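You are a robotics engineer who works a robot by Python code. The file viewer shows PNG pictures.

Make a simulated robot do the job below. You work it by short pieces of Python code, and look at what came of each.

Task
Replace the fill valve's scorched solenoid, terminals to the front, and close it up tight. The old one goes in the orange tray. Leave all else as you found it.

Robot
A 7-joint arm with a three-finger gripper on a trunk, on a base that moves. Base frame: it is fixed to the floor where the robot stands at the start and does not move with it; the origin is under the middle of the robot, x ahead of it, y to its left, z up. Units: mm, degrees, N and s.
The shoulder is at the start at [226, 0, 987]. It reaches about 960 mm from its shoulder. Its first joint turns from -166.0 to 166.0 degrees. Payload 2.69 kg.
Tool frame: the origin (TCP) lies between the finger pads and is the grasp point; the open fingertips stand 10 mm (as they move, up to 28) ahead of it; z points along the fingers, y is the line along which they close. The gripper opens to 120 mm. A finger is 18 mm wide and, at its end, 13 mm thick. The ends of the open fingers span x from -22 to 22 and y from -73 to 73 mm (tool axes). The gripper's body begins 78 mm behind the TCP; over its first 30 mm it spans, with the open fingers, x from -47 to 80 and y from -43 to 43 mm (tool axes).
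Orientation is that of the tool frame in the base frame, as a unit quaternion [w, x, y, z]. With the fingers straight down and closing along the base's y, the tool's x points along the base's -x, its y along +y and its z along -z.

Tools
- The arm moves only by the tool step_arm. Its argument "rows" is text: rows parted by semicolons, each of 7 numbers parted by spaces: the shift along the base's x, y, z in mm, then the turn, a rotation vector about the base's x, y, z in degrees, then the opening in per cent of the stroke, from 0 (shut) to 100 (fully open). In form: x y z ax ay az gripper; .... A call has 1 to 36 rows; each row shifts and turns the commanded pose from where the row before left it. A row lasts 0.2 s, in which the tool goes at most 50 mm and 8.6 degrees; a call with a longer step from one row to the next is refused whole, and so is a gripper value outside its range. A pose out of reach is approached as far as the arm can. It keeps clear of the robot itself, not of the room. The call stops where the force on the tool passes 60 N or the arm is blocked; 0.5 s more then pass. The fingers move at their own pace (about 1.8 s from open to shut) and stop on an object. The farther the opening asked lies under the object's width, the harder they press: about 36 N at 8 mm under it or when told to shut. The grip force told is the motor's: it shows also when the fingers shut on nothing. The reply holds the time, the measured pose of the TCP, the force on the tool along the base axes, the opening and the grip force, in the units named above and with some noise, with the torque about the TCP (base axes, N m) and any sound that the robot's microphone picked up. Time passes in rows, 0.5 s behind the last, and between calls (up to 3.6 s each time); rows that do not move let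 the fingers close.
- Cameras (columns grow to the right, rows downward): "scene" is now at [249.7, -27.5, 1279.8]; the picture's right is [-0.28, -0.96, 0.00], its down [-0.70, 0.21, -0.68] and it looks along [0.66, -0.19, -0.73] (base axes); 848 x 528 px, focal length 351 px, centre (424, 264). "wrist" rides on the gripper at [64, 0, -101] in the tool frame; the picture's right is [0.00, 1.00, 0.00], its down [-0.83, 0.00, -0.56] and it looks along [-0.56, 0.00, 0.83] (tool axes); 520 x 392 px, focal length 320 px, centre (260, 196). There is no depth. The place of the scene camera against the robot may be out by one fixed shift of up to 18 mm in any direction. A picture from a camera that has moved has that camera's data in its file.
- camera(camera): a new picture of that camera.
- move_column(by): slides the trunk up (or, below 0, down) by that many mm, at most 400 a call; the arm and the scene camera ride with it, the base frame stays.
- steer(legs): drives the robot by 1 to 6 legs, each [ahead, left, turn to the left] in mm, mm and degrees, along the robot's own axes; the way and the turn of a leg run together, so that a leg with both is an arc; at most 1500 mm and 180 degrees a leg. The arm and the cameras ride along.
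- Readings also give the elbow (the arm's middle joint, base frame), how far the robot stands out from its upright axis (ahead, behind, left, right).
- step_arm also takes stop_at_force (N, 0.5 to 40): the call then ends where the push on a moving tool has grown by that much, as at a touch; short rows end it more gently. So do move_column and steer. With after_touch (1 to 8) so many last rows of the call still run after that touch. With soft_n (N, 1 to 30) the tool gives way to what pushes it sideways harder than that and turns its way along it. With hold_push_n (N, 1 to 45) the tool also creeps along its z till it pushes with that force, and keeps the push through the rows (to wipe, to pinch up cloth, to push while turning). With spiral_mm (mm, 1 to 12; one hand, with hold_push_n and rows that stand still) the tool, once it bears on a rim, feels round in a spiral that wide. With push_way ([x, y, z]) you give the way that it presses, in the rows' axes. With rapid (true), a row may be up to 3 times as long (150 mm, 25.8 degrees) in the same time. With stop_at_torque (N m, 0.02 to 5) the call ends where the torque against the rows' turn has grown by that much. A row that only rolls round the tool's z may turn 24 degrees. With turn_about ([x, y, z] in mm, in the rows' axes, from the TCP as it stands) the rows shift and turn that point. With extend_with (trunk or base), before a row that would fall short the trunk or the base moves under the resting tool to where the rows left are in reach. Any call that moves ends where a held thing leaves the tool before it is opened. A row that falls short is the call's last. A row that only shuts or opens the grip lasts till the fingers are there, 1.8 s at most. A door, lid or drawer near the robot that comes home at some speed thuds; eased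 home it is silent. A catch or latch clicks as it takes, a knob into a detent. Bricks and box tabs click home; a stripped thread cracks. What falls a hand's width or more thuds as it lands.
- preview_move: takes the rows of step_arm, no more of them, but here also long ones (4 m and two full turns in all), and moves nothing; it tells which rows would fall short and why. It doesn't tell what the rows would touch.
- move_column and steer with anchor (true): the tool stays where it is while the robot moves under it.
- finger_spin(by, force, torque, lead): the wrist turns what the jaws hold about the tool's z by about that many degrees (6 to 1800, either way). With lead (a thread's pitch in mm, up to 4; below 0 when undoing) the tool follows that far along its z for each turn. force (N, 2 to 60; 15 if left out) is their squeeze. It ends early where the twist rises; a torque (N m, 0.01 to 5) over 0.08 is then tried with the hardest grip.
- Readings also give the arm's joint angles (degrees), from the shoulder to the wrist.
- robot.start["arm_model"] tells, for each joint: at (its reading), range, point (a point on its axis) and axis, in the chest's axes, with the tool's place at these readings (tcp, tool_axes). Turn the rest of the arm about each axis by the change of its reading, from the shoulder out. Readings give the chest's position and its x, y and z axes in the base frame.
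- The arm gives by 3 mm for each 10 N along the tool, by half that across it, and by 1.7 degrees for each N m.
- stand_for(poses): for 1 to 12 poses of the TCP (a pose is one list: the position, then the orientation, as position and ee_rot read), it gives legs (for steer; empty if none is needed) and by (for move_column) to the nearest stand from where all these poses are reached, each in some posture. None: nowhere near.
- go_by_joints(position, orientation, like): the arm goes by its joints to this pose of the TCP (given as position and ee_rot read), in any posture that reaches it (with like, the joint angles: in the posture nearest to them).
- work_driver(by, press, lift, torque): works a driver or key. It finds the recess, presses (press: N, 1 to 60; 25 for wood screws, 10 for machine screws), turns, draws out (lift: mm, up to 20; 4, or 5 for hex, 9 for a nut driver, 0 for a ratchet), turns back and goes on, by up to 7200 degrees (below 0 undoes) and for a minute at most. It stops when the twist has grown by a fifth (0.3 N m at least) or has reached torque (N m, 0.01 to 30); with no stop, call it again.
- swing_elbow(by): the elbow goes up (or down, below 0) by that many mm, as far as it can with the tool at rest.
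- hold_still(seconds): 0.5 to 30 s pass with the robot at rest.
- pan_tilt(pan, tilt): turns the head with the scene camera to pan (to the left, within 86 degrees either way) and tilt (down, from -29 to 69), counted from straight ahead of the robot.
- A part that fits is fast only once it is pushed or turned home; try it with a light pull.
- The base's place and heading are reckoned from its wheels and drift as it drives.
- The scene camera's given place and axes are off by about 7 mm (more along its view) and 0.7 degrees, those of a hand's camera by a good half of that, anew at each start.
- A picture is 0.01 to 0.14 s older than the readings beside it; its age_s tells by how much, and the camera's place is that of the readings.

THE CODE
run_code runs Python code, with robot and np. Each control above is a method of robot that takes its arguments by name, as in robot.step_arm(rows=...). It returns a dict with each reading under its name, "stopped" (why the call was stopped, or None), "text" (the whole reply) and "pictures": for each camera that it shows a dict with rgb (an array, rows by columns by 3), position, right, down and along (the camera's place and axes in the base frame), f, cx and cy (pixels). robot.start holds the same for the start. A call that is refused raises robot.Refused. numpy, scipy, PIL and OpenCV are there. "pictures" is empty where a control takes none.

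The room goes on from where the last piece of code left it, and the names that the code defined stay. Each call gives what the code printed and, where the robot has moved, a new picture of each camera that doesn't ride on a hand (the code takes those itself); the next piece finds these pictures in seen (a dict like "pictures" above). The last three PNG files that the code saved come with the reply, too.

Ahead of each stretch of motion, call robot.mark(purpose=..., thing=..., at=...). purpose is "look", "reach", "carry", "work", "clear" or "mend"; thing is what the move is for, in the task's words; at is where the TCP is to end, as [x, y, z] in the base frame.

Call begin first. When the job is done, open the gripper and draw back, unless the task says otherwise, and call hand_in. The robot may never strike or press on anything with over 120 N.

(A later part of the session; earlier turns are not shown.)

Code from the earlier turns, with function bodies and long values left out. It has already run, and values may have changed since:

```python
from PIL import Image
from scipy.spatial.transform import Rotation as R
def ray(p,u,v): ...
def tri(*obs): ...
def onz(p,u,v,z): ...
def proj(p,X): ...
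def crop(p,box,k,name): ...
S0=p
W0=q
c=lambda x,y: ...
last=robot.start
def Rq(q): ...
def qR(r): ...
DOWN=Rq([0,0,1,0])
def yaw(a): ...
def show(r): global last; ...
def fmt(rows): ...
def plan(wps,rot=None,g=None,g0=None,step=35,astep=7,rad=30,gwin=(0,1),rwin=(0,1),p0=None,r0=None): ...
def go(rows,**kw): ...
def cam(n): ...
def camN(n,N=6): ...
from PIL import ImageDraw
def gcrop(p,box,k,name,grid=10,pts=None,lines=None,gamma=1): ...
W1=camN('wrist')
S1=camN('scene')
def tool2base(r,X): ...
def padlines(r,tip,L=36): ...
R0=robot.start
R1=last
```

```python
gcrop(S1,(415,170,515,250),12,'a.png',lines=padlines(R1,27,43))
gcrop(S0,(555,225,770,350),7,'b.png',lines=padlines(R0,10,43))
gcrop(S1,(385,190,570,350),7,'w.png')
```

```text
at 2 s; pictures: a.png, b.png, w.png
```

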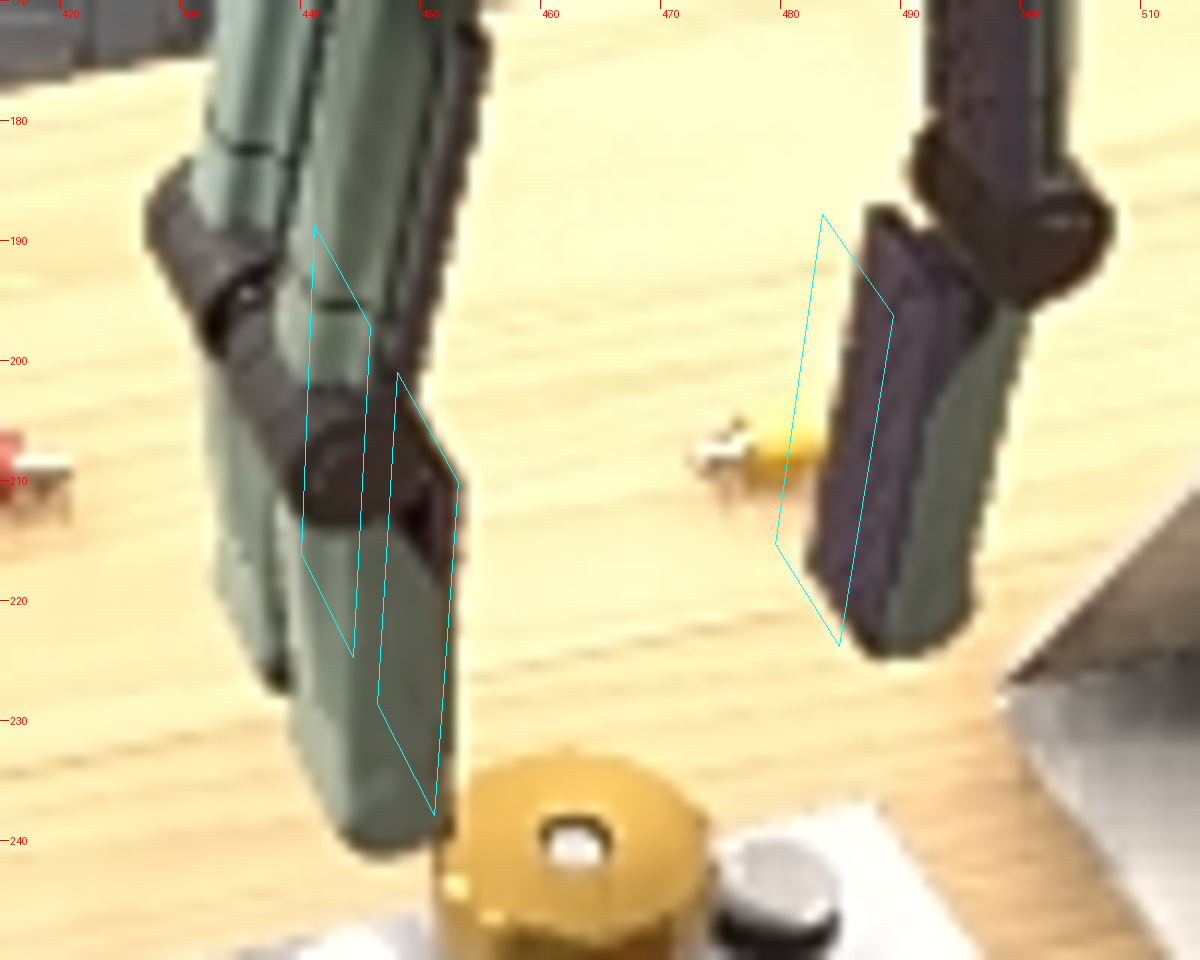

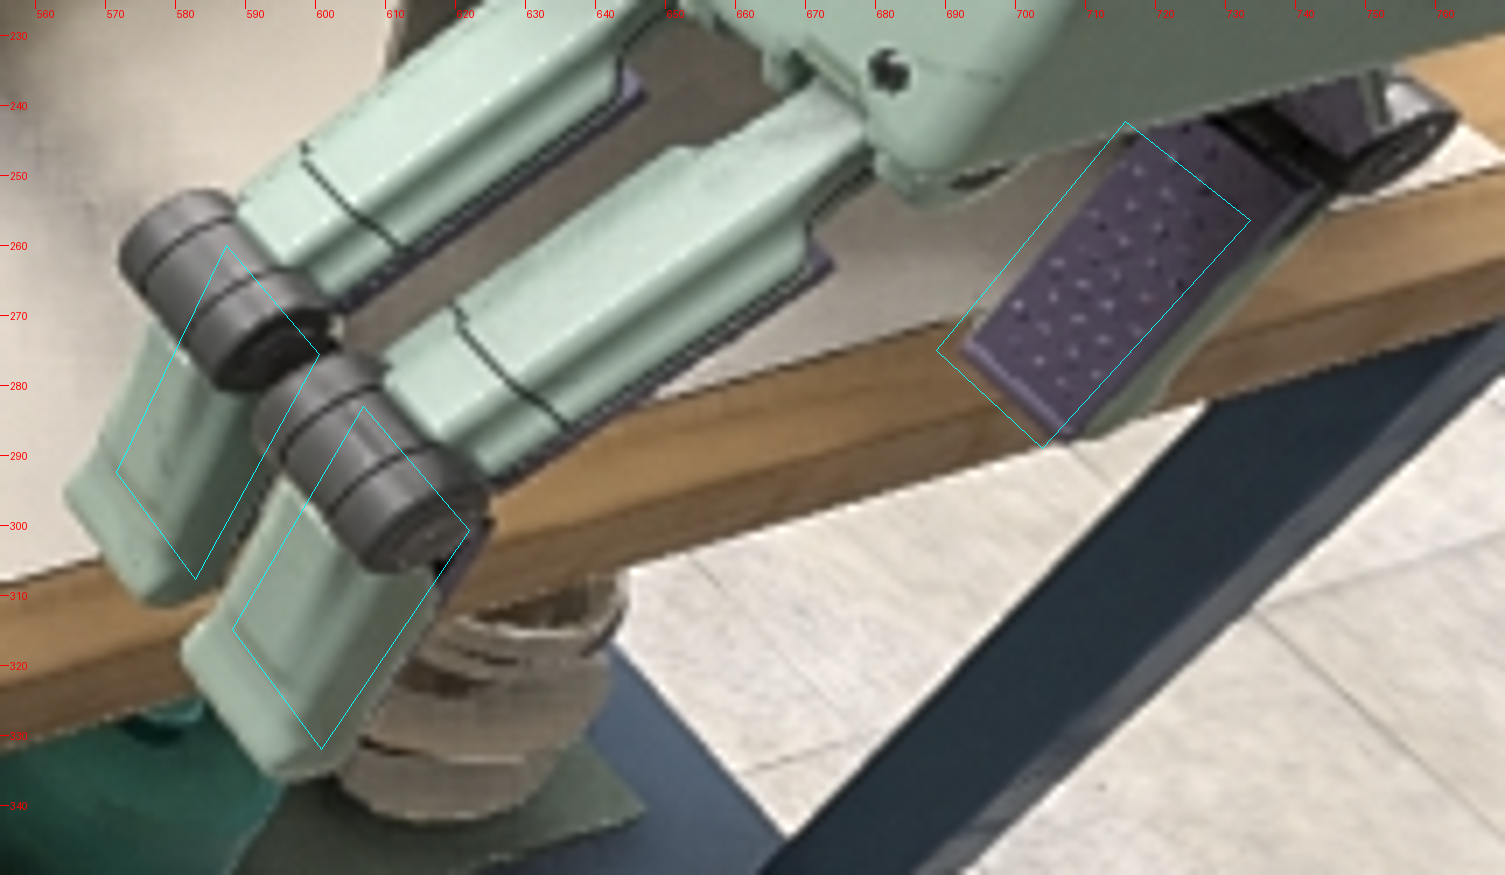

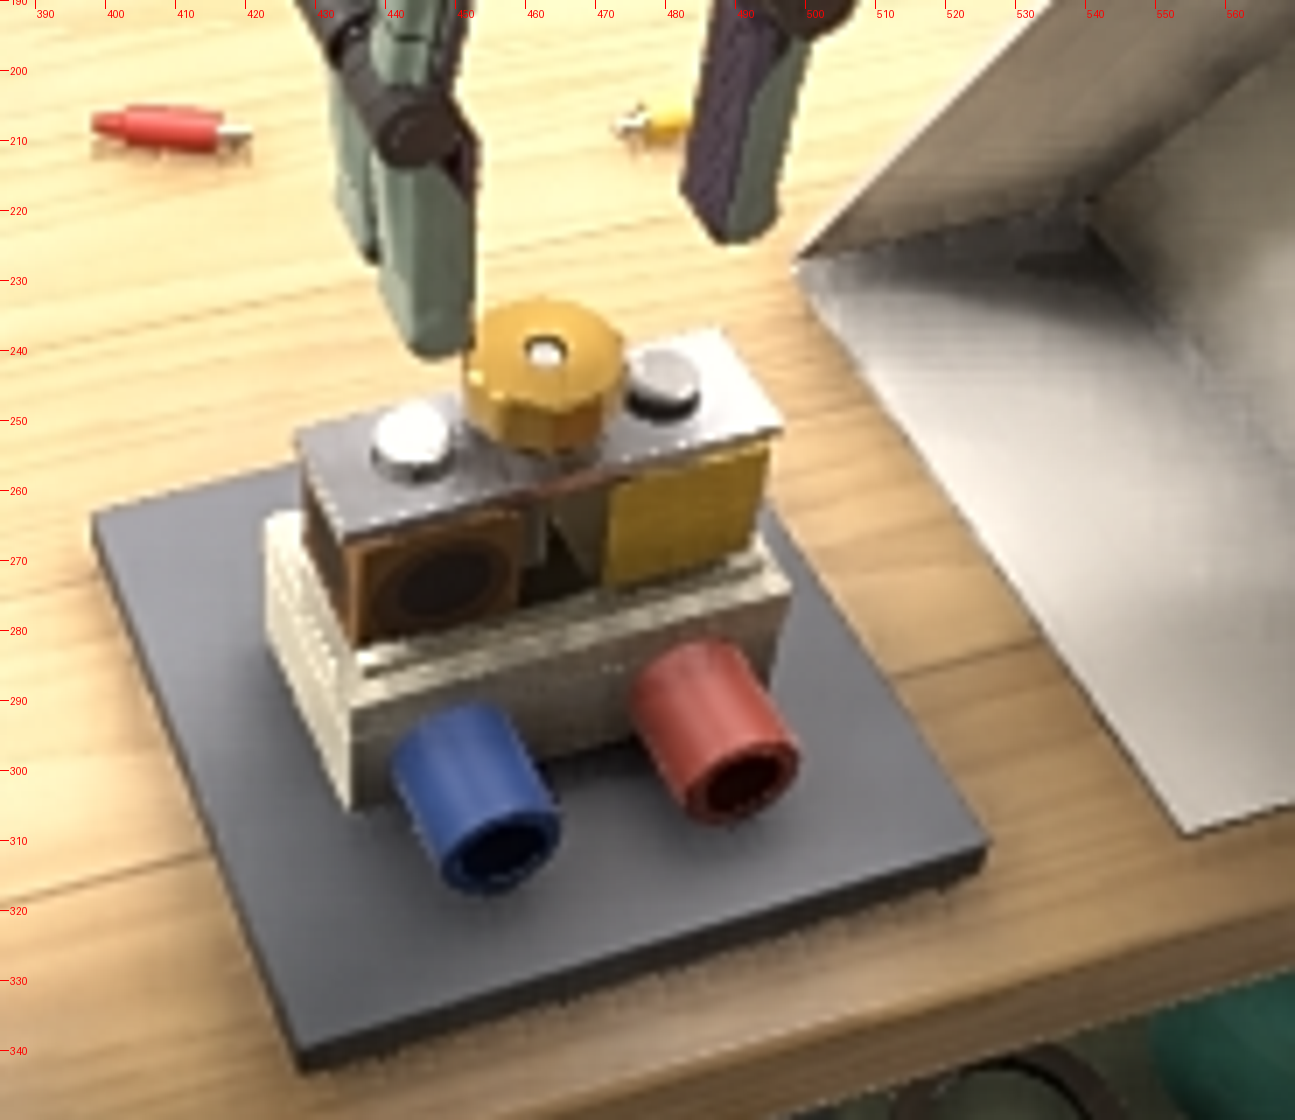

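```python
from scipy.optimize import least_squares
PICS={'W0':(W0,'w',R0),'W1':(W1,'w',R1),'S0':(S0,'s',R0),'S1':(S1,'s',R1)}
OBS=[];FOBS=[]
def ob(pic,box,k,**pts):
    for n,(x,y) in pts.items(): OBS.append((pic,n,box[0]+x/k,box[1]+y/k))
def fob(pic,box,k,tipname,lst):
    for (side,x),(u,v) in lst: FOBS.append((pic,tipname,side,x,box[0]+u/k,box[1]+v/k))
ob('W0',(260,170),6,nut=(651,879),pNR=(329,712),pNL=(921,702),pFR=(322,836),pFL=(886,826),bNR=(292,488),baseNR=(126,135),baseFR=(110,718))
ob('W0',(0,110),3.5,shN=(827,259))
ob('W1',(160,30),6,nut=(604,595),pNR=(92,367),pNL=(1109,348),bNR=(130,150),bNL=(1062,127))
ob('W1',(130,90),5.5,redtip=(892,1027))
ob('S1',(385,190),7,nut=(545,349),pNR=(783,428),pNL=(342,539),pFR=(716,328),pFL=(294,432),bNR=(791,589),bNL=(351,709),baseNR=(990,841),shN=(1186,834),redtip=(92,122))
fob('W0',(0,110),3.5,'t120',[((-1,9),(353,160)),((-1,-9),(393,294)),((1,22),(1431,57)),((1,4),(1389,201)),((1,-4),(1370,260)),((1,-22),(1339,380))])
fob('W1',(130,90),5.5,'t50',[((-1,9),(354,269)),((-1,-9),(378,460)),((1,22),(1002,114)),((1,4),(982,330)),((1,-4),(971,409)),((1,-22),(953,583))])
fob('S1',(415,170),12,'t50',[((-1,-9),(805,568)),((-1,9),(868,660)),((1,22),(453,838))])
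fob('S0',(555,225),7,'t120',[((-1,-9),(958,349)),((-1,9),(1062,441))])
def fix(p,d):
    M=np.array([p['right'],p['down'],p['along']]).T
    M2=M@R.from_rotvec(d[3:6],degrees=True).as_matrix()
    o=dict(p);o['position']=p['position']+M@d[:3];o['right'],o['down'],o['along']=M2.T
    return o
CAL={'w':np.zeros(6),'s':np.zeros(6)};PT={};TIP={}
def BA(verbose=True):
    names=sorted({o[1] for o in OBS});names=[n for n in names if sum(o[1]==n for o in OBS)>1]
    tips=sorted({o[1] for o in FOBS})
    pn=list(PICS)
    x0=np.r_[np.zeros(12),np.concatenate([tri(*[(PICS[o[0]][0],o[2],o[3]) for o in OBS if o[1]==n])[0] for n in names]),np.full(len(tips),20.),0,np.zeros(6*len(pn))]
    i1=12+3*len(names);i2=i1+len(tips)
    def f(x,rep=False):
        C={k:fix(v[0],(x[:6] if v[1]=='w' else x[6:12])+x[i2+1+6*i:i2+7+6*i]) for i,(k,v) in enumerate(PICS.items())}
        r=[x[:6]/[2.5,2.5,3.5,.35,.35,.35],x[6:12]/[8,8,9,.5,.5,.5],x[i2+1:]/np.tile([.15,.15,.15,.04,.04,.04],len(pn))]
        for o in OBS:
            if o[1] in names:
                i=12+3*names.index(o[1]);e=proj(C[o[0]],x[i:i+3])-o[2:];r.append(e/.5)
                if rep and np.abs(e).max()>.9:print(o[:2],e.round(1))
        for pic,tn,side,xx,u,v in FOBS:
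            rr=PICS[pic][2];e=proj(C[pic],tool2base(rr,(xx,side*(rr['width']/2+x[i2]),x[i1+tips.index(tn)])))-(u,v);r.append(e/1.0)
            if rep and np.abs(e).max()>1.5:print(pic,side,xx,e.round(1))
        r.append([(x[i1+tips.index('t120')]-10)/.5,x[i2]/1.])
        return np.concatenate(r)
    s=least_squares(f,x0,loss='soft_l1');x=s.x;f(x,verbose)
    sd=np.sqrt(np.diag(np.linalg.inv(s.jac.T@s.jac)))
    CAL['w']=x[:6];CAL['s']=x[6:12]
    print('w',x[:6].round(2),sd[:6].round(2));print('s',x[6:12].round(2),sd[6:12].round(2),'dw',x[i2].round(2))
    for i,n in enumerate(names):
        PT[n]=x[12+3*i:15+3*i]
        if verbose:print(n,PT[n].round(1),sd[12+3*i:15+3*i].round(1))
    for i,n in enumerate(tips):TIP[n]=x[i1+i];print(n,round(TIP[n],1))
BA()
Wc=lambda p:fix(p,CAL['w']);Sc=lambda p:fix(p,CAL['s'])
```

```text
w [ 2.84  0.83 -5.12  0.09  0.75 -0.02] [0.76 0.61 0.89 0.22 0.26 0.16]
s [-4.49 -3.2  -0.12 -0.1   0.19  0.6 ] [3.41 2.54 1.58 0.31 0.41 0.25] dw 0.37
bNL [ 536.1 -123.8  907.8] [0.8 0.6 1.8]
bNR [ 539.1 -219.2  907.4] [0.7 0.6 1.3]
baseNR [ 491.5 -246.8  872.4] [1.3 0.8 2. ]
nut [ 564.  -170.9  964.9] [0.7 0.3 1.4]
pFL [ 575.9 -124.7  946.2] [1.3 0.7 1.7]
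pFR [ 579.7 -215.5  945.2] [1.5 0.6 1.6]
pNL [ 548.6 -125.4  944. ] [0.7 0.5 1.5]
pNR [ 551.  -217.1  943.9] [0.6 0.5 1.3]
redtip [ 781.7 -131.2  866.2] [6.  1.1 5.5]
shN [ 487.4 -292.2  862.8] [1.6 1.  2.4]
t120 10.1
t50 27.6
at 2 s; pictures: none, as the robot has not moved
```

```python
print('postR',tri((Wc(W0),260+458/6,170+801/6),(Wc(W1),160+316/6,30+547/6),(Sc(S1),415+581/9,185+527/9)))
robot.mark(purpose='reach',thing='thumb nut of the fill valve',at=[564,-171,983])
go(plan([(564,-171,1000),(564,-171,984)],rot=DOWN,g=36,g0=42,step=12,rad=8))
W2=camN('wrist');S2=camN('scene');R2=last
def circ(c,r,n=36): return [np.array(c)+[r*np.cos(a),r*np.sin(a),0] for a in np.linspace(0,2*np.pi,n+1)]
gcrop(Wc(W2),(140,60,380,240),5.5,'w.png',lines=padlines(R2,27.8,43)+[circ(PT['nut'],15)],pts=list(PT.values()))
gcrop(Sc(S2),(415,195,515,300),10,'a.png')
```

```text
postR (array([ 565.2, -196.8,  950.1]), [0.4, 0.2, 0.1])
t 3.7 pos [565.2, -172.5, 985.1] rot [0. 0. 0.] F [0.6, 0.4, -0.4] T [0.01, 0.0, -0.02] w 42.1 gf 0.1 stop None
   joints [-35.5, 107.8, 63.4, 115.4, 61.8, 104.7, 92.2] elbow [522.9, 172.2, 1115.9] chest [126.2, 0.2, 989.2] base [-0.0, 1.7, 0.2]
    joints allow a turn about the tool's z of [80.0, -270.0]
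at 4 s; pictures: scene, w.png, a.png
```

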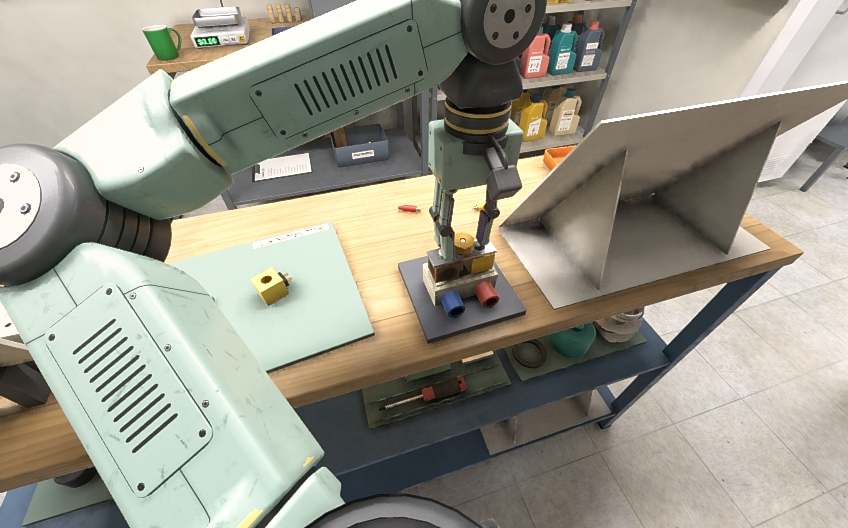

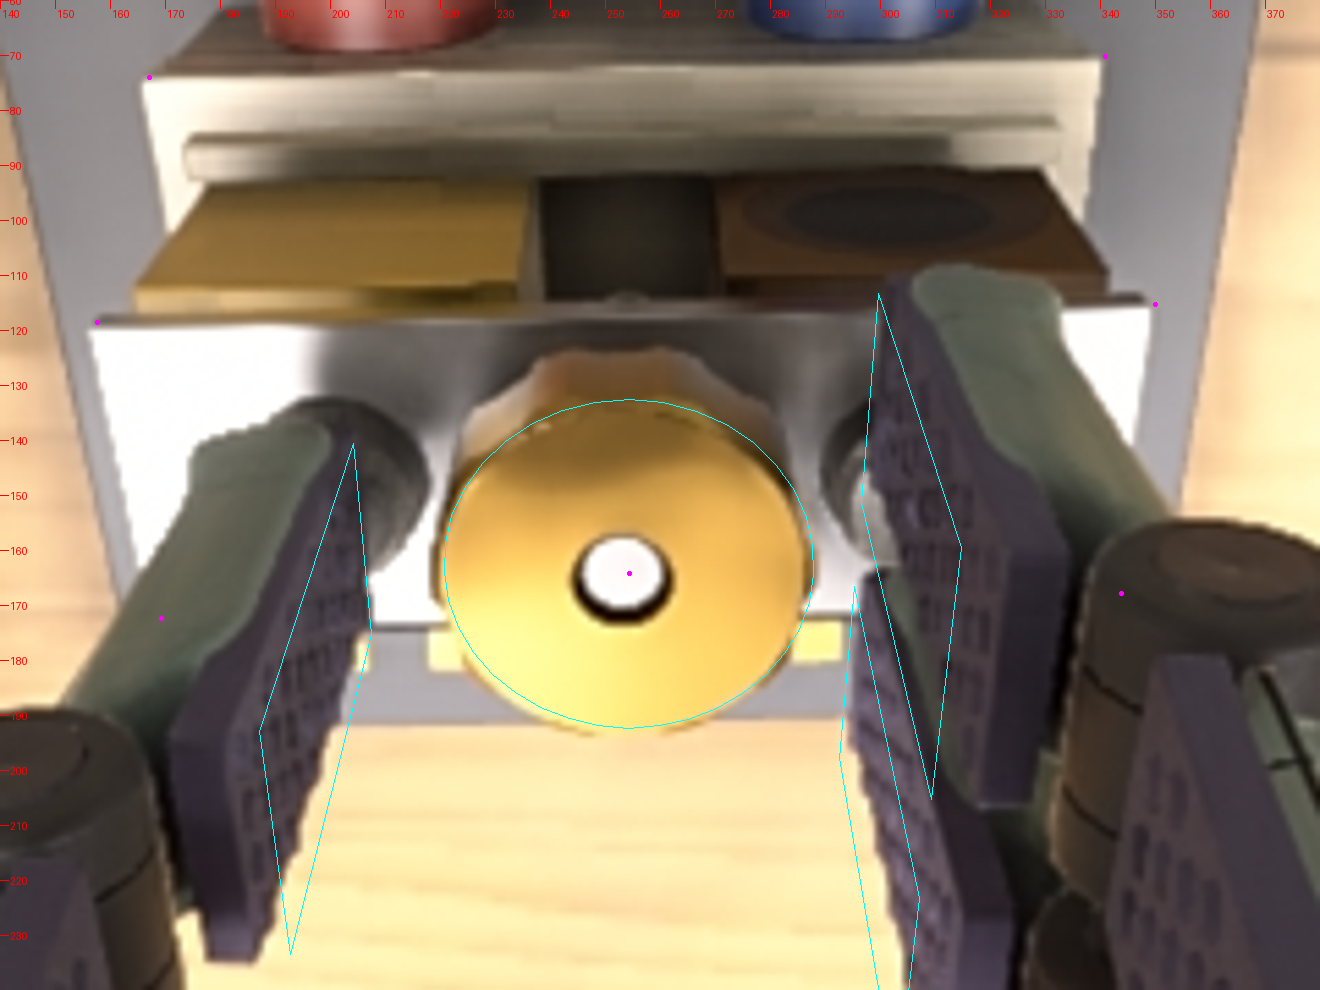

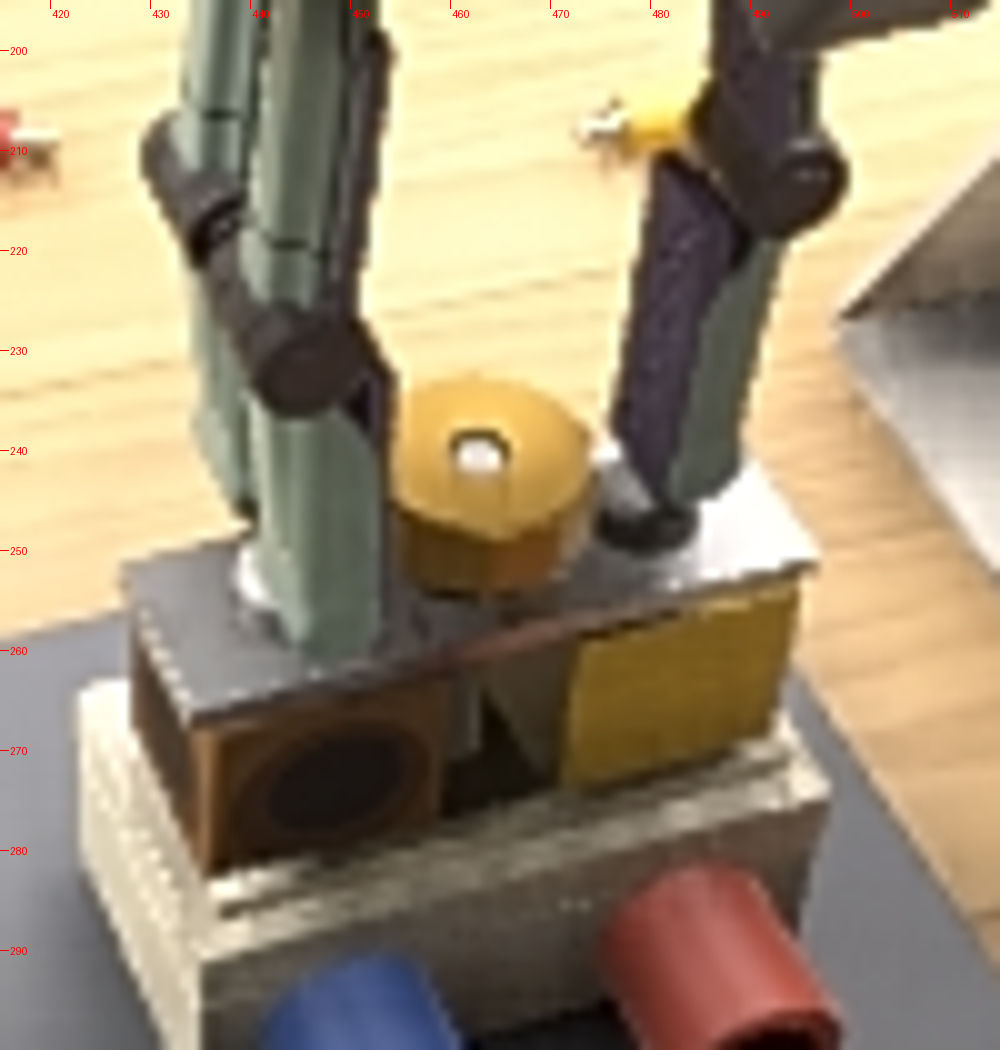

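```python
PICS['W2']=(W2,'w',R2)
ob('W2',(140,60),5.5,nut=(623,580),pNR=(88,330),pNL=(1151,307),bNR=(141,81),bNL=(1103,60))
fob('W2',(140,60),5.5,'t42',[((-1,9),(352,433)),((-1,-9),(373,622)),((1,22),(882,276)),((1,4),(867,492)),((1,-4),(862,570)),((1,-22),(845,745))])
BA()
for i in range(4):
    r=robot.camera(camera='wrist');print(r.keys() if i==0 else '',r.get('position'),r.get('ee_rot'),r['pictures']['wrist']['position'])
print(r['text'])
print(last['text'])
```

```text
w [ 3.46  0.3  -5.02 -0.15  0.51 -0.08] [0.61 0.54 0.8  0.19 0.22 0.15]
s [-4.88 -2.14  0.49  0.11  0.29  0.59] [3.59 2.51 1.58 0.3  0.44 0.25] dw 0.35
bNL [ 536.7 -124.4  908.2] [0.6 0.5 1.7]
bNR [ 539.5 -219.8  908. ] [0.6 0.5 1.2]
baseNR [ 492.3 -247.4  872.8] [1.3 0.7 2. ]
nut [ 564.2 -171.3  965.4] [0.7 0.2 1.3]
pFL [ 576.3 -125.2  946.5] [1.3 0.6 1.6]
pFR [ 580.1 -215.9  945.8] [1.4 0.5 1.5]
pNL [ 548.9 -126.   944.2] [0.6 0.4 1.4]
pNR [ 551.4 -217.6  944.5] [0.6 0.4 1.2]
redtip [ 782.5 -132.3  866.9] [6.2 1.  5.6]
shN [ 488.1 -292.9  863.1] [1.5 0.9 2.4]
t120 10.1
t42 30.0
t50 27.1
dict_keys(['stopped', 'text', 'taken', 'pictures']) None None [ 498.3 -173.2 1086.9]
 None None [ 498.3 -173.2 1086.9]
 None None [ 498.3 -173.2 1086.9]
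 None None [ 498.3 -173.2 1086.9]
taken
time_s: 3.7
position: [565.2, -172.5, 985.1]
ee_rot: [0.0, 0.0, 1.0, 0.0]
wrist_force: [0.6, 0.4, -0.4]
ft_torque: [0.01, 0.0, -0.02]
width: 42.1
grasp_force: 0.1
joint angles: [-35.5, 107.8, 63.4, 115.4, 61.8, 104.7, 92.2]
elbow: [522.9, 172.2, 1115.9]
joints allow a turn about the tool's z of: [80.0, -270.0]
trunk travel left (down, up): [-564.0, 49.0]
robot x, y, heading: [-0.0, 1.7, 0.2]
stands out: [617.0, 306.0, 306.0, 306.0]
chest position: [126.2, 0.2, 989.2]
chest axes: [[1.0, 0.0, 0.0], [0.0, 1.0, 0.0], [0.0, 0.0, 1.0]]
head pan, tilt: [-16.4, 46.8]
at 4 s; pictures: none, as the robot has not moved
```

```python
def camR(p): return R.from_matrix(np.array([p['right'],p['down'],p['along']]).T)
for rr,ww in[(R0,W0),(R1,W1),(R2,W2)]:
    Rt=Rq(rr['ee_rot'])
    print(Rt.inv().apply(ww['position']-rr['position']).round(2),(Rt.inv()*camR(ww)).as_matrix().round(4).tolist(), camR(ww).inv().apply(np.array(rr['position'])-ww['position']).round(2))
    print((camR(ww)*camR(W0).inv()).as_rotvec(degrees=True).round(3))
AM=robot.start['arm_model']
def FK(q,chest=None,axes=None):
    Rm=R.identity();t=np.zeros(3);pts=[]
    for i in range(7):
        pt=np.array(AM['point'][i]);ax=np.array(AM['axis'][i]);ax=ax/np.linalg.norm(ax)
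        pts.append(Rm.apply(pt)+t)
        r=R.from_rotvec(ax*(q[i]-AM['at'][i]),degrees=True)
        t=t+Rm.apply(pt-r.apply(pt));Rm=Rm*r
    pts.append(Rm.apply(AM['tcp'])+t)
    A=R.identity() if axes is None else axes
    ch=np.array(last['chest position'] if chest is None else chest)
    return A.apply(np.array(pts))+ch,A*Rm*R.from_matrix(np.array(AM['tool_axes']).T)
for rr in(R0,R1,R2):
    P,Rt=FK(rr['joint angles'],rr['chest position']);print(P[-1].round(1),rr['position'],(Rt*DOWN.inv()).as_rotvec(degrees=True).round(2))
```

```text
[  65.5    -1.5  -101.57] [[0.004, -0.8298, -0.558], [1.0, 0.0035, 0.002], [0.0003, -0.558, 0.8298]] [  1.26  -2.31 120.84]
[0. 0. 0.]
[  65.4    -1.43 -101.57] [[0.0043, -0.8311, -0.556], [1.0, 0.0027, 0.0037], [-0.0015, -0.556, 0.8312]] [  1.    -2.11 120.79]
[-0.014  0.135 -0.097]
[  66.9   -0.7 -101.8] [[0.0039, -0.8298, -0.558], [1.0, 0.0039, 0.0012], [0.0012, -0.558, 0.8298]] [  0.56  -1.29 121.81]
[-0.054 -0.116 -0.006]
[ 381.7 -273.6 1036.2] [382.9, -274.4, 1036.6] [-0.04  0.02 -0.01]
[ 569.7 -175.5 1015.7] [569.2, -175.1, 1013.7] [-0.06  0.06 -0.07]
[ 563.9 -171.9  986.5] [565.2, -172.5, 985.1] [-0.01 -0.13 -0.05]
at 4 s; pictures: none, as the robot has not moved
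```

```python
HIST=[(dict(position=list(rr['position']),ee_rot=list(rr['ee_rot'])),ww) for rr,ww in[(R0,W0),(R1,W1),(R2,W2)]]
OFF_T=np.mean([camR(w).inv().apply(np.array(r['position'])-w['position']) for r,w in HIST],0)
OFF_R=R.concatenate([camR(w).inv()*Rq(r['ee_rot']) for r,w in HIST]).mean()
def denoise(r,w):
    o=dict(r);o['position']=list((w['position']+camR(w).apply(OFF_T)).round(2));o['ee_rot']=qR(camR(w)*OFF_R);o['position']=[float(v) for v in o['position']];return o
def show(r):
    global last
    w=cam('wrist');HIST.append((dict(position=r['position'],ee_rot=r['ee_rot']),{k:v for k,v in w.items() if k!='rgb'}))
    last=denoise(r,w)
    e=(Rq(last['ee_rot'])*DOWN.inv()).as_rotvec(degrees=True).round(2)
    print('t',r['time_s'],'pos',last['position'],'raw',r['position'],'rot',e,'F',r['wrist_force'],'T',r['ft_torque'],'w',r['width'],'gf',r['grasp_force'],'stop',r['stopped'])
    print('   joints',r['joint angles'],'elbow',r['elbow'],'chest',r['chest position'],'base',r['robot x, y, heading'])
    known=tuple(k for k in robot.start)
    for l in r['text'].split('\n'):
        if not l.startswith(known): print('   >>',l)
    return last
for k,(pp,t,rr) in list(PICS.items()):
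    PICS[k]=(pp,t,denoise(rr,PICS['W'+k[1:]][0]))
last=denoise(last,W2);print(last['position'])
BA()
```

```text
[564.32, -172.12, 985.31]
w [ 2.93  0.69 -4.37 -0.1   0.68 -0.05] [0.62 0.53 0.79 0.19 0.21 0.15]
s [-4.42 -2.99  0.53  0.02  0.2   0.6 ] [3.42 2.48 1.56 0.29 0.41 0.25] dw 0.14
bNL [ 537.1 -124.2  908. ] [0.6 0.5 1.7]
bNR [ 540.  -219.6  907.6] [0.6 0.5 1.2]
baseNR [ 492.6 -247.3  872.5] [1.3 0.7 1.9]
nut [ 564.7 -171.2  965.1] [0.7 0.2 1.3]
pFL [ 576.8 -125.1  946.3] [1.3 0.6 1.6]
pFR [ 580.6 -215.8  945.4] [1.4 0.5 1.5]
pNL [ 549.4 -125.9  944. ] [0.6 0.4 1.4]
pNR [ 551.9 -217.4  944.1] [0.6 0.4 1.2]
redtip [ 782.7 -131.7  866.6] [6.  1.  5.4]
shN [ 488.4 -292.6  862.9] [1.5 0.9 2.4]
t120 10.1
t42 28.2
t50 26.8
at 4 s; pictures: none, as the robot has not moved
```

```python
robot.mark(purpose='reach',thing='thumb nut of the fill valve',at=[564.6,-171.2,981.5])
go(plan([(564.6,-171.2,981.5)],rot=DOWN,g=32))
robot.mark(purpose='work',thing='thumb nut of the fill valve',at=[564.6,-171.2,983])
show(robot.finger_spin(by=-360,force=20,torque=1.5,lead=-1.25))
W3=camN('wrist');S3=camN('scene');R3=last
gcrop(Wc(W3),(140,60,380,240),5.5,'w.png',lines=[circ(PT['nut'],15)],pts=list(PT.values()))
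gcrop(Sc(S3),(415,195,515,300),10,'a.png',pts=list(PT.values()))
```

```text
t 4.2 pos [564.77, -170.53, 980.71] raw [563.4, -169.7, 983.0] rot [-0.07  0.04 -0.02] F [-0.1, -0.5, 1.2] T [0.01, -0.03, 0.0] w 37.9 gf 0.0 stop None
   joints [-35.7, 107.4, 63.6, 115.8, 62.1, 104.5, 92.2] elbow [521.3, 173.0, 1110.3] chest [126.1, 0.3, 989.2] base [-0.0, 1.7, 0.2]
   >> joints allow a turn about the tool's z of: [80.0, -270.0]
t 17.0 pos [563.37, -171.5, 985.78] raw [565.0, -171.0, 984.3] rot [  -0.18    0.54 -179.82] F [0.2, -0.3, -0.8] T [0.01, -0.01, 0.0] w 46.9 gf 0.0 stop None
   joints [-38.5, 114.0, 66.9, 115.0, 58.1, 99.1, -84.1] elbow [498.8, 177.7, 1148.4] chest [126.2, 0.2, 989.4] base [-0.0, 1.7, 0.2]
   >> mean force: [-0.56, 0.2, -1.29]
   >> fingers rolled: -360.0
   >> strokes: 3
at 17 s; pictures: scene, w.png, a.png
```

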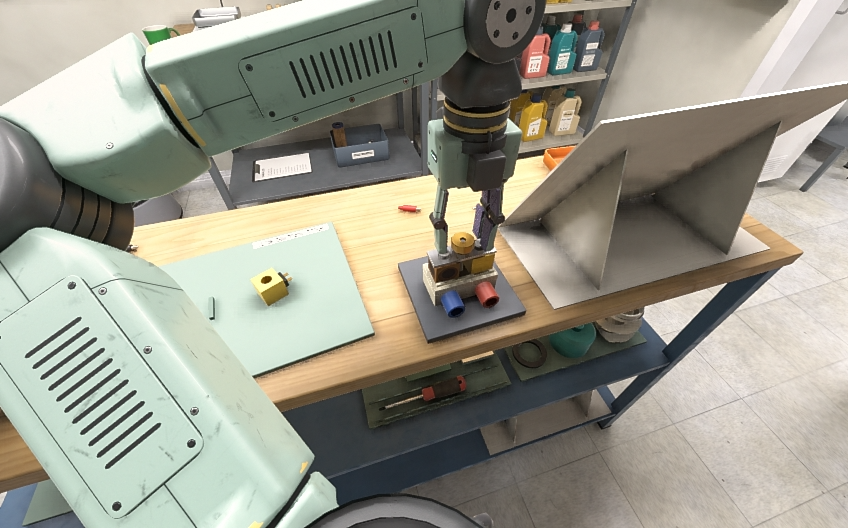

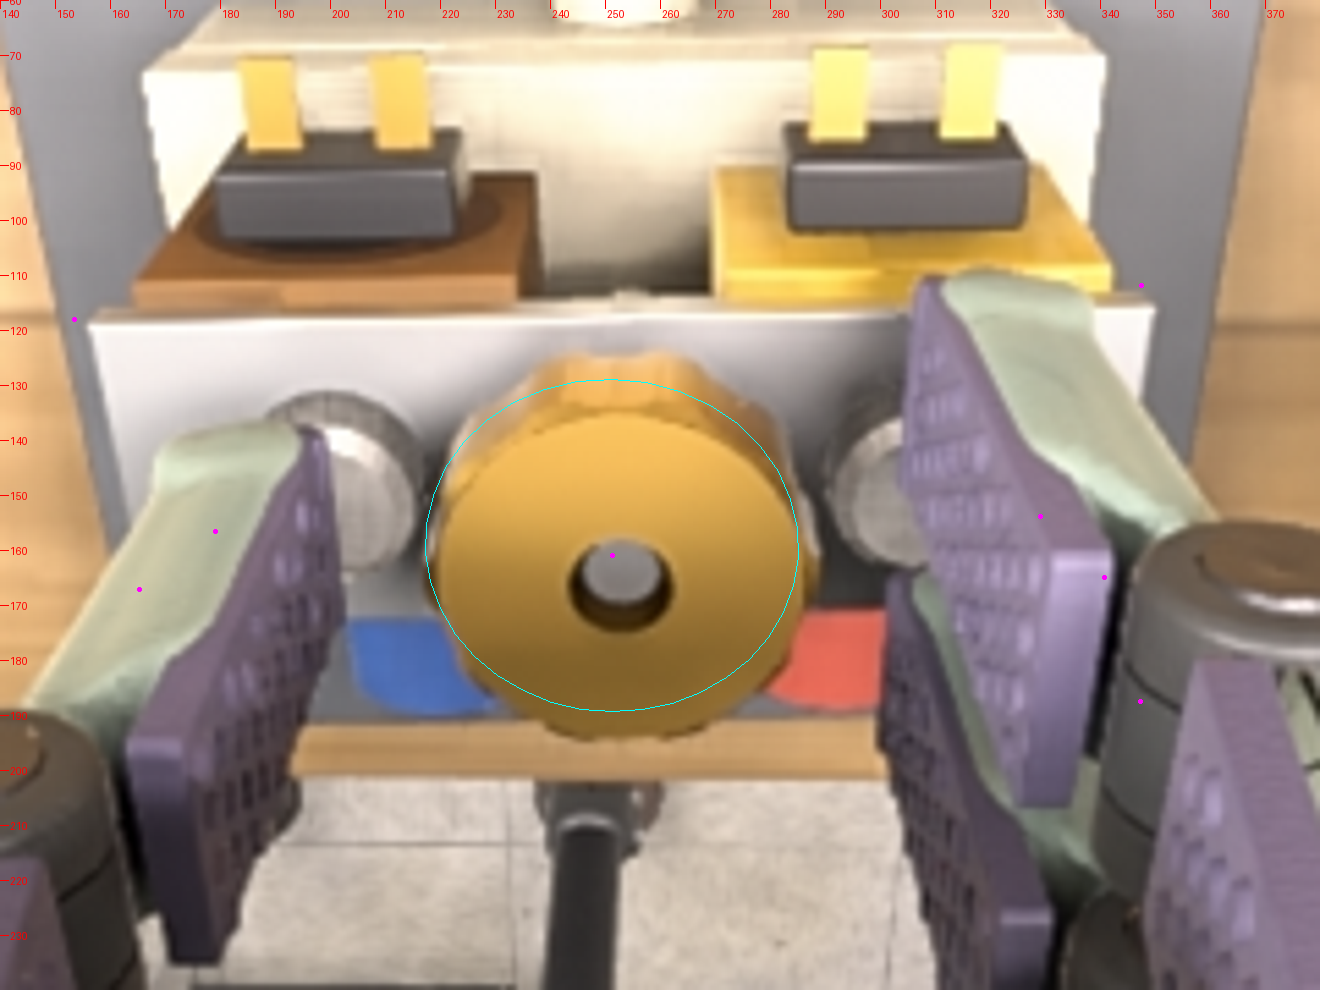

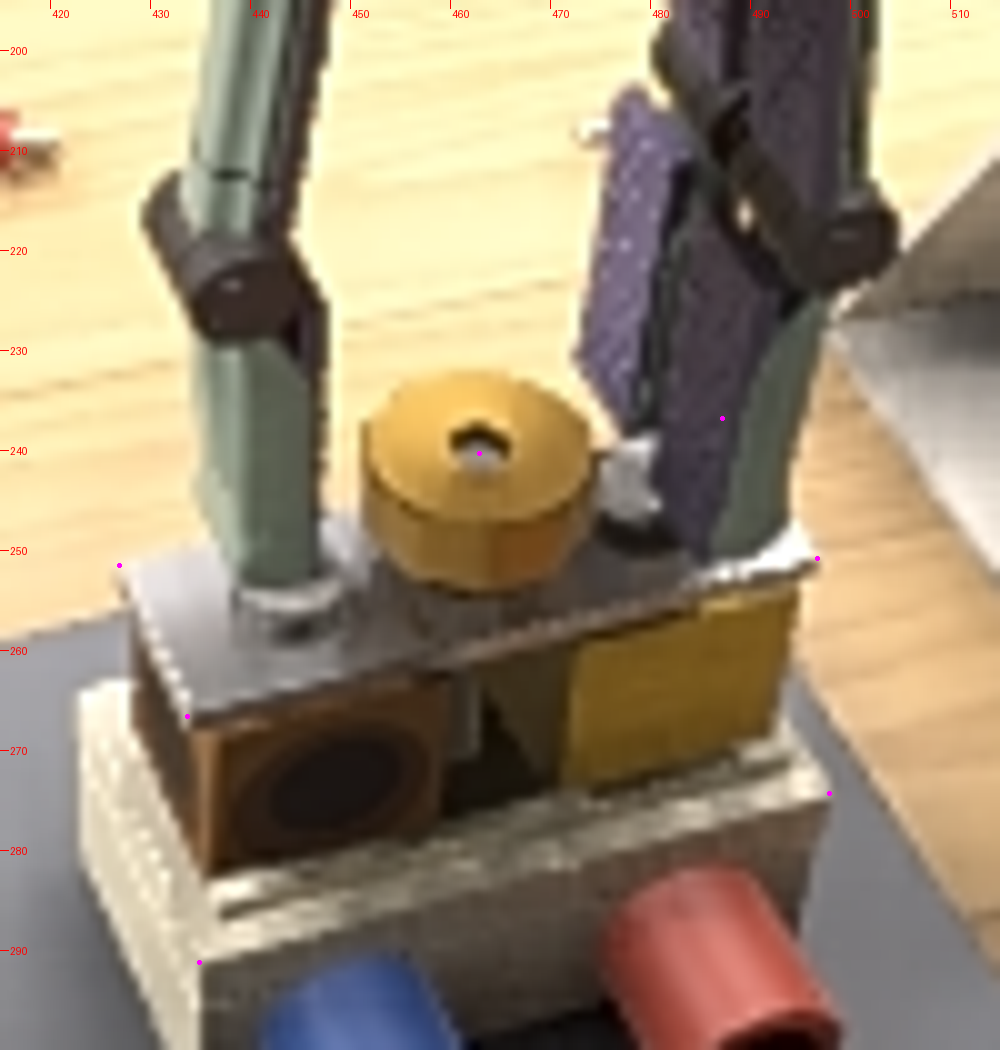

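```python
PICS['W3']=(W3,'w',R3)
ob('W3',(140,60),5.5,pFL=(88,324),pFR=(1155,304),stud=(621,571))
ob('W2',(140,60),5.5,stud=(622,571))
ob('W1',(160,30),6,stud=(604,588))
BA()
for q,ch in[([-35.7, 107.4, 63.6, 115.8, 62.1, 104.5, 92.2],[126.1, 0.3, 989.2]),(last['joint angles'],last['chest position'])]:
    P,Rt=FK(q,ch);print(P[-1].round(1),(Rt*DOWN.inv()).as_rotvec(degrees=True).round(2))
print('nut now',tri((Wc(W3),140+621/5.5,60+586/5.5),(Sc(S3),415+479/10,195+447/10)))
crop(W3,(0,0,520,392),2.5,'w.png')
```

```text
w [ 3.06  0.6  -4.38 -0.12  0.57 -0.1 ] [0.48 0.52 0.72 0.17 0.15 0.14]
s [-5.18 -2.58  1.28  0.08  0.34  0.6 ] [3.66 2.46 1.52 0.29 0.44 0.24] dw 0.1
bNL [ 537.  -124.5  908.2] [0.5 0.4 1.6]
bNR [ 540.1 -219.9  907.6] [0.5 0.4 1.1]
baseNR [ 492.7 -247.6  872.6] [1.2 0.6 1.8]
nut [ 564.7 -171.4  965. ] [0.5 0.2 1.1]
pFL [ 576.4 -125.7  946.4] [0.4 0.4 0.9]
pFR [ 579.5 -216.4  946.4] [0.4 0.3 0.9]
pNL [ 549.3 -126.1  944. ] [0.5 0.4 1.2]
pNR [ 551.9 -217.7  944.1] [0.5 0.3 1.1]
redtip [ 781.2 -132.4  867.9] [5.7 0.9 5.2]
shN [ 488.5 -293.   863.1] [1.5 0.7 2.3]
stud [ 563.7 -171.5  965.7] [0.2 0.2 0.8]
t120 10.1
t42 28.2
t50 26.9
[ 563.9 -170.9  983.1] [-0.09 -0.08 -0.05]
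[ 565.5 -170.6  986.5] [  -0.26    0.45 -179.91]
nut now (array([ 563.4, -171.3,  967.5]), [0.5, 0.5])
at 17 s; pictures: w.png
```

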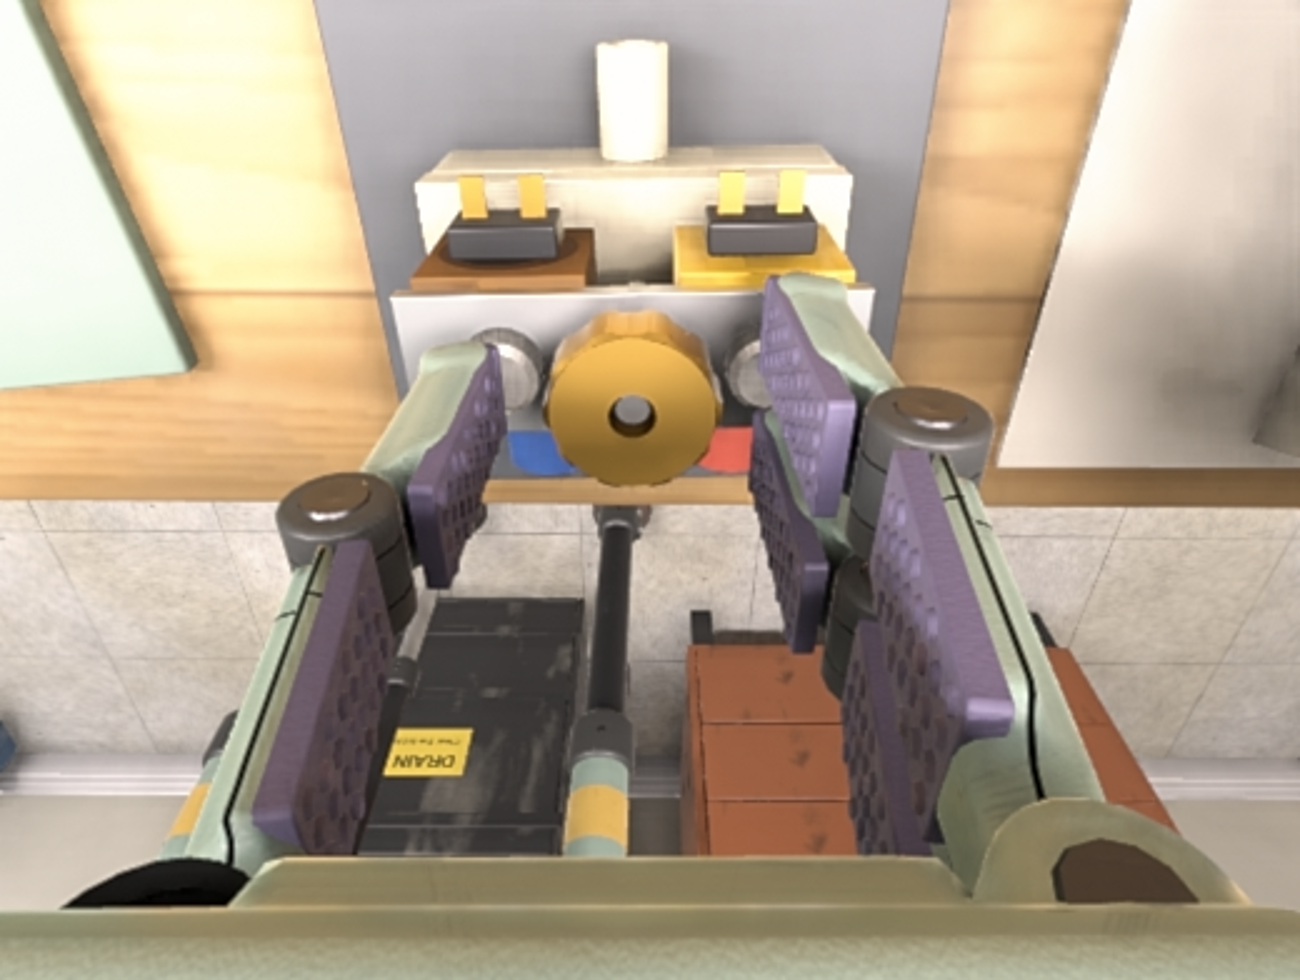

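```python
ob('W3',(140,60),5.5,bFL=(142,73),bFR=(1106,54),cFLo=(132,284),cFLi=(516,274),cFRi=(716,271),cFRo=(1113,264))
ob('W2',(140,60),5.5,cNRo=(132,288),cNRi=(518,281),cNLi=(721,277),cNLo=(1110,270))
ob('W1',(160,30),6,cNRo=(131,330),cNLo=(1069,313),postR=(316,547))
ob('W0',(260,170),6,postR=(458,801));ob('S1',(415,185),9,postR=(581,527))
VN=['x','y','yaw','pa','pb','pz','ba','bb','bz','ca','cc','cz','tz','sz','nz']
V0=dict(x=564.5,y=-171.5,yaw=1.6,pa=14,pb=45.7,pz=944.5,ba=26,bb=47.5,bz=907.7,ca=17,cc=26,cz=942,tz=950,sz=964,nz=965)
def vpt(V,l): return np.array([V['x'],V['y'],0])+R.from_euler('z',V['yaw'],degrees=True).apply(l)
def vmodel(V):
    L={}
    for a,sx in(('F',1),('N',-1)):
        for b,sy in(('L',1),('R',-1)):
            L['p'+a+b]=(sx*V['pa'],sy*V['pb'],V['pz']);L['b'+a+b]=(sx*V['ba'],sy*V['bb'],V['bz'])
            L['c'+a+b+'o']=(sx*V['ca'],sy*(V['cc']+V['ca']),V['cz']);L['c'+a+b+'i']=(sx*V['ca'],sy*(V['cc']-V['ca']),V['cz'])
    L['postR']=(0,-V['cc'],V['tz']);L['postL']=(0,V['cc'],V['tz']);L['stud']=(0,0,V['sz']);L['nut']=(0,0,V['nz'])
    X=vpt(V,np.array(list(L.values())))
    return dict(zip(L,X))
RAW={'W0':R0['position'],'W1':R1['position'],'W2':R2['position'],'W3':[565.0,-171.0,984.3]}
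V=dict(V0)
def BA(verbose=True):
    global V
    mn=vmodel(V0)
    names=sorted({o[1] for o in OBS});names=[n for n in names if sum(o[1]==n for o in OBS)>1 and n not in mn]
    tips=sorted({o[1] for o in FOBS});pn=list(PICS)
    x0=np.r_[np.zeros(12),np.concatenate([tri(*[(PICS[o[0]][0],o[2],o[3]) for o in OBS if o[1]==n])[0] for n in names]),np.full(len(tips),20.),0,np.zeros(6*len(pn)),[V0[k] for k in VN]]
    i1=12+3*len(names);i2=i1+len(tips);i3=i2+1+6*len(pn)
    def f(x,rep=False):
        M=vmodel(dict(zip(VN,x[i3:])))
        for i,n in enumerate(names):M[n]=x[12+3*i:15+3*i]
        C={k:fix(v[0],(x[:6] if v[1]=='w' else x[6:12])+x[i2+1+6*i:i2+7+6*i]) for i,(k,v) in enumerate(PICS.items())}
        r=[x[:6]/[2.5,2.5,3.5,.35,.35,.35],x[6:12]/[8,8,9,.5,.5,.5],x[i2+1:i3]/np.tile([.7,.7,.7,.07,.07,.07],len(pn))]
        for i,k in enumerate(pn):
            if k in RAW: r.append((np.array(PICS[k][2]['position'])+camR(PICS[k][0]).apply(x[i2+1+6*i:i2+4+6*i])-RAW[k])/.8)
        for o in OBS:
            if o[1] in M:
                e=proj(C[o[0]],M[o[1]])-o[2:];r.append(e/.4)
                if rep and np.abs(e).max()>.8:print(o[:2],e.round(1))
        for pic,tn,side,xx,u,v in FOBS:
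            rr=PICS[pic][2];cc=C[pic] if PICS[pic][1]=='s' else fix(PICS[pic][0],x[:6])
            e=proj(cc,tool2base(rr,(xx,side*(rr['width']/2+x[i2]),x[i1+tips.index(tn)])))-(u,v);r.append(e/1.5)
        r.append([(x[i1+tips.index('t120')]-10)/.5,x[i2]/1.])
        return np.concatenate(r)
    s=least_squares(f,x0);x=s.x;f(x,verbose)
    sd=np.sqrt(np.diag(np.linalg.inv(s.jac.T@s.jac)))
    CAL['w']=x[:6];CAL['s']=x[6:12]
    print('w',x[:6].round(2),sd[:6].round(2));print('s',x[6:12].round(2),'dw',x[i2].round(2))
    V=dict(zip(VN,x[i3:]));print({k:(round(float(v),1),round(float(e),1)) for (k,v),e in zip(V.items(),sd[i3:])})
    PT.update(vmodel(V))
    for i,n in enumerate(names):
        PT[n]=x[12+3*i:15+3*i];print(n,PT[n].round(1))
    for i,n in enumerate(tips):TIP[n]=x[i1+i];print(n,round(TIP[n],1))
    for i,k in enumerate(pn):
        if PICS[k][1]=='w':print(k,(np.array(PICS[k][2]['position'])+camR(PICS[k][0]).apply(x[i2+1+6*i:i2+4+6*i])).round(1))
BA()
```

```text
('W0', 'pNL') [0.9 0. ]
('W3', 'cFRi') [0.9 0.1]
('W1', 'postR') [ 0.9 -0.3]
w [ 3.71  0.77 -4.85 -0.01  0.39 -0.05] [0.36 0.55 0.77 0.18 0.12 0.13]
s [-4.89 -3.99  1.17 -0.16  0.32  0.51] dw 0.32
{'x': (564.5, 0.3), 'y': (-171.5, 0.3), 'yaw': (1.7, 0.2), 'pa': (14.7, 0.2), 'pb': (45.6, 0.2), 'pz': (944.9, 0.9), 'ba': (26.7, 0.3), 'bb': (47.7, 0.2), 'bz': (908.2, 1.0), 'ca': (16.9, 0.1), 'cc': (25.7, 0.1), 'cz': (941.1, 0.9), 'tz': (950.9, 0.9), 'sz': (963.4, 0.9), 'nz': (964.8, 0.9)}
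baseNR [ 492.1 -247.6  872.9]
redtip [ 783.2 -132.6  865.3]
shN [ 487.9 -293.1  863.2]
t120 10.1
t42 28.4
t50 27.5
W0 [ 383.2 -274.3 1036.8]
W1 [ 569.5 -175.5 1013.8]
W2 [ 564.1 -172.1  985. ]
W3 [ 564.4 -171.2  984.7]
at 17 s; pictures: none, as the robot has not moved
```

```python
robot.mark(purpose='work',thing='thumb nut of the fill valve',at=[564.5,-171.5,986])
go(plan([(564.5,-171.5,982)],rot=yaw(-179.8),g=39,p0=(564.4,-171.2,984.7)))
show(robot.finger_spin(by=-1440,force=20,torque=1.5,lead=-1.0))
W4=camN('wrist');S4=camN('scene');R4=last
gcrop(Wc(W4),(140,60,380,240),5.5,'w.png',lines=[circ(PT['nut'],15)],pts=list(PT.values()))
gcrop(Sc(S4),(415,195,515,300),10,'a.png',pts=list(PT.values()))
```

```text
t 17.6 pos [563.7, -173.21, 982.46] raw [565.4, -171.5, 983.1] rot [-1.5000e-01  3.7000e-01 -1.7989e+02] F [-0.2, 0.6, -1.2] T [-0.01, 0.03, 0.01] w 46.9 gf 0.1 stop None
   joints [-38.5, 113.9, 67.2, 115.2, 58.3, 98.9, -84.2] elbow [498.5, 173.6, 1148.3] chest [126.2, 0.2, 989.4] base [-0.0, 1.7, 0.2]
   >> joints allow a turn about the tool's z of: [260.0, -90.0]
t 77.6 pos [562.54, -171.74, 985.85] raw [565.2, -172.2, 985.0] rot [ -0.23  -0.28 140.28] F [0.1, -0.2, 0.1] T [0.02, -0.03, 0.0] w 46.9 gf 0.0 stop None
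   joints [-36.6, 110.3, 64.7, 114.9, 60.4, 102.8, -46.4] elbow [512.4, 171.7, 1124.9] chest [125.7, -0.2, 987.3] base [-0.0, 1.7, 0.2]
   >> mean force: [0.31, -0.23, 0.06]
   >> fingers rolled: -1219.0
   >> strokes: 9
at 78 s; pictures: scene, w.png, a.png
```

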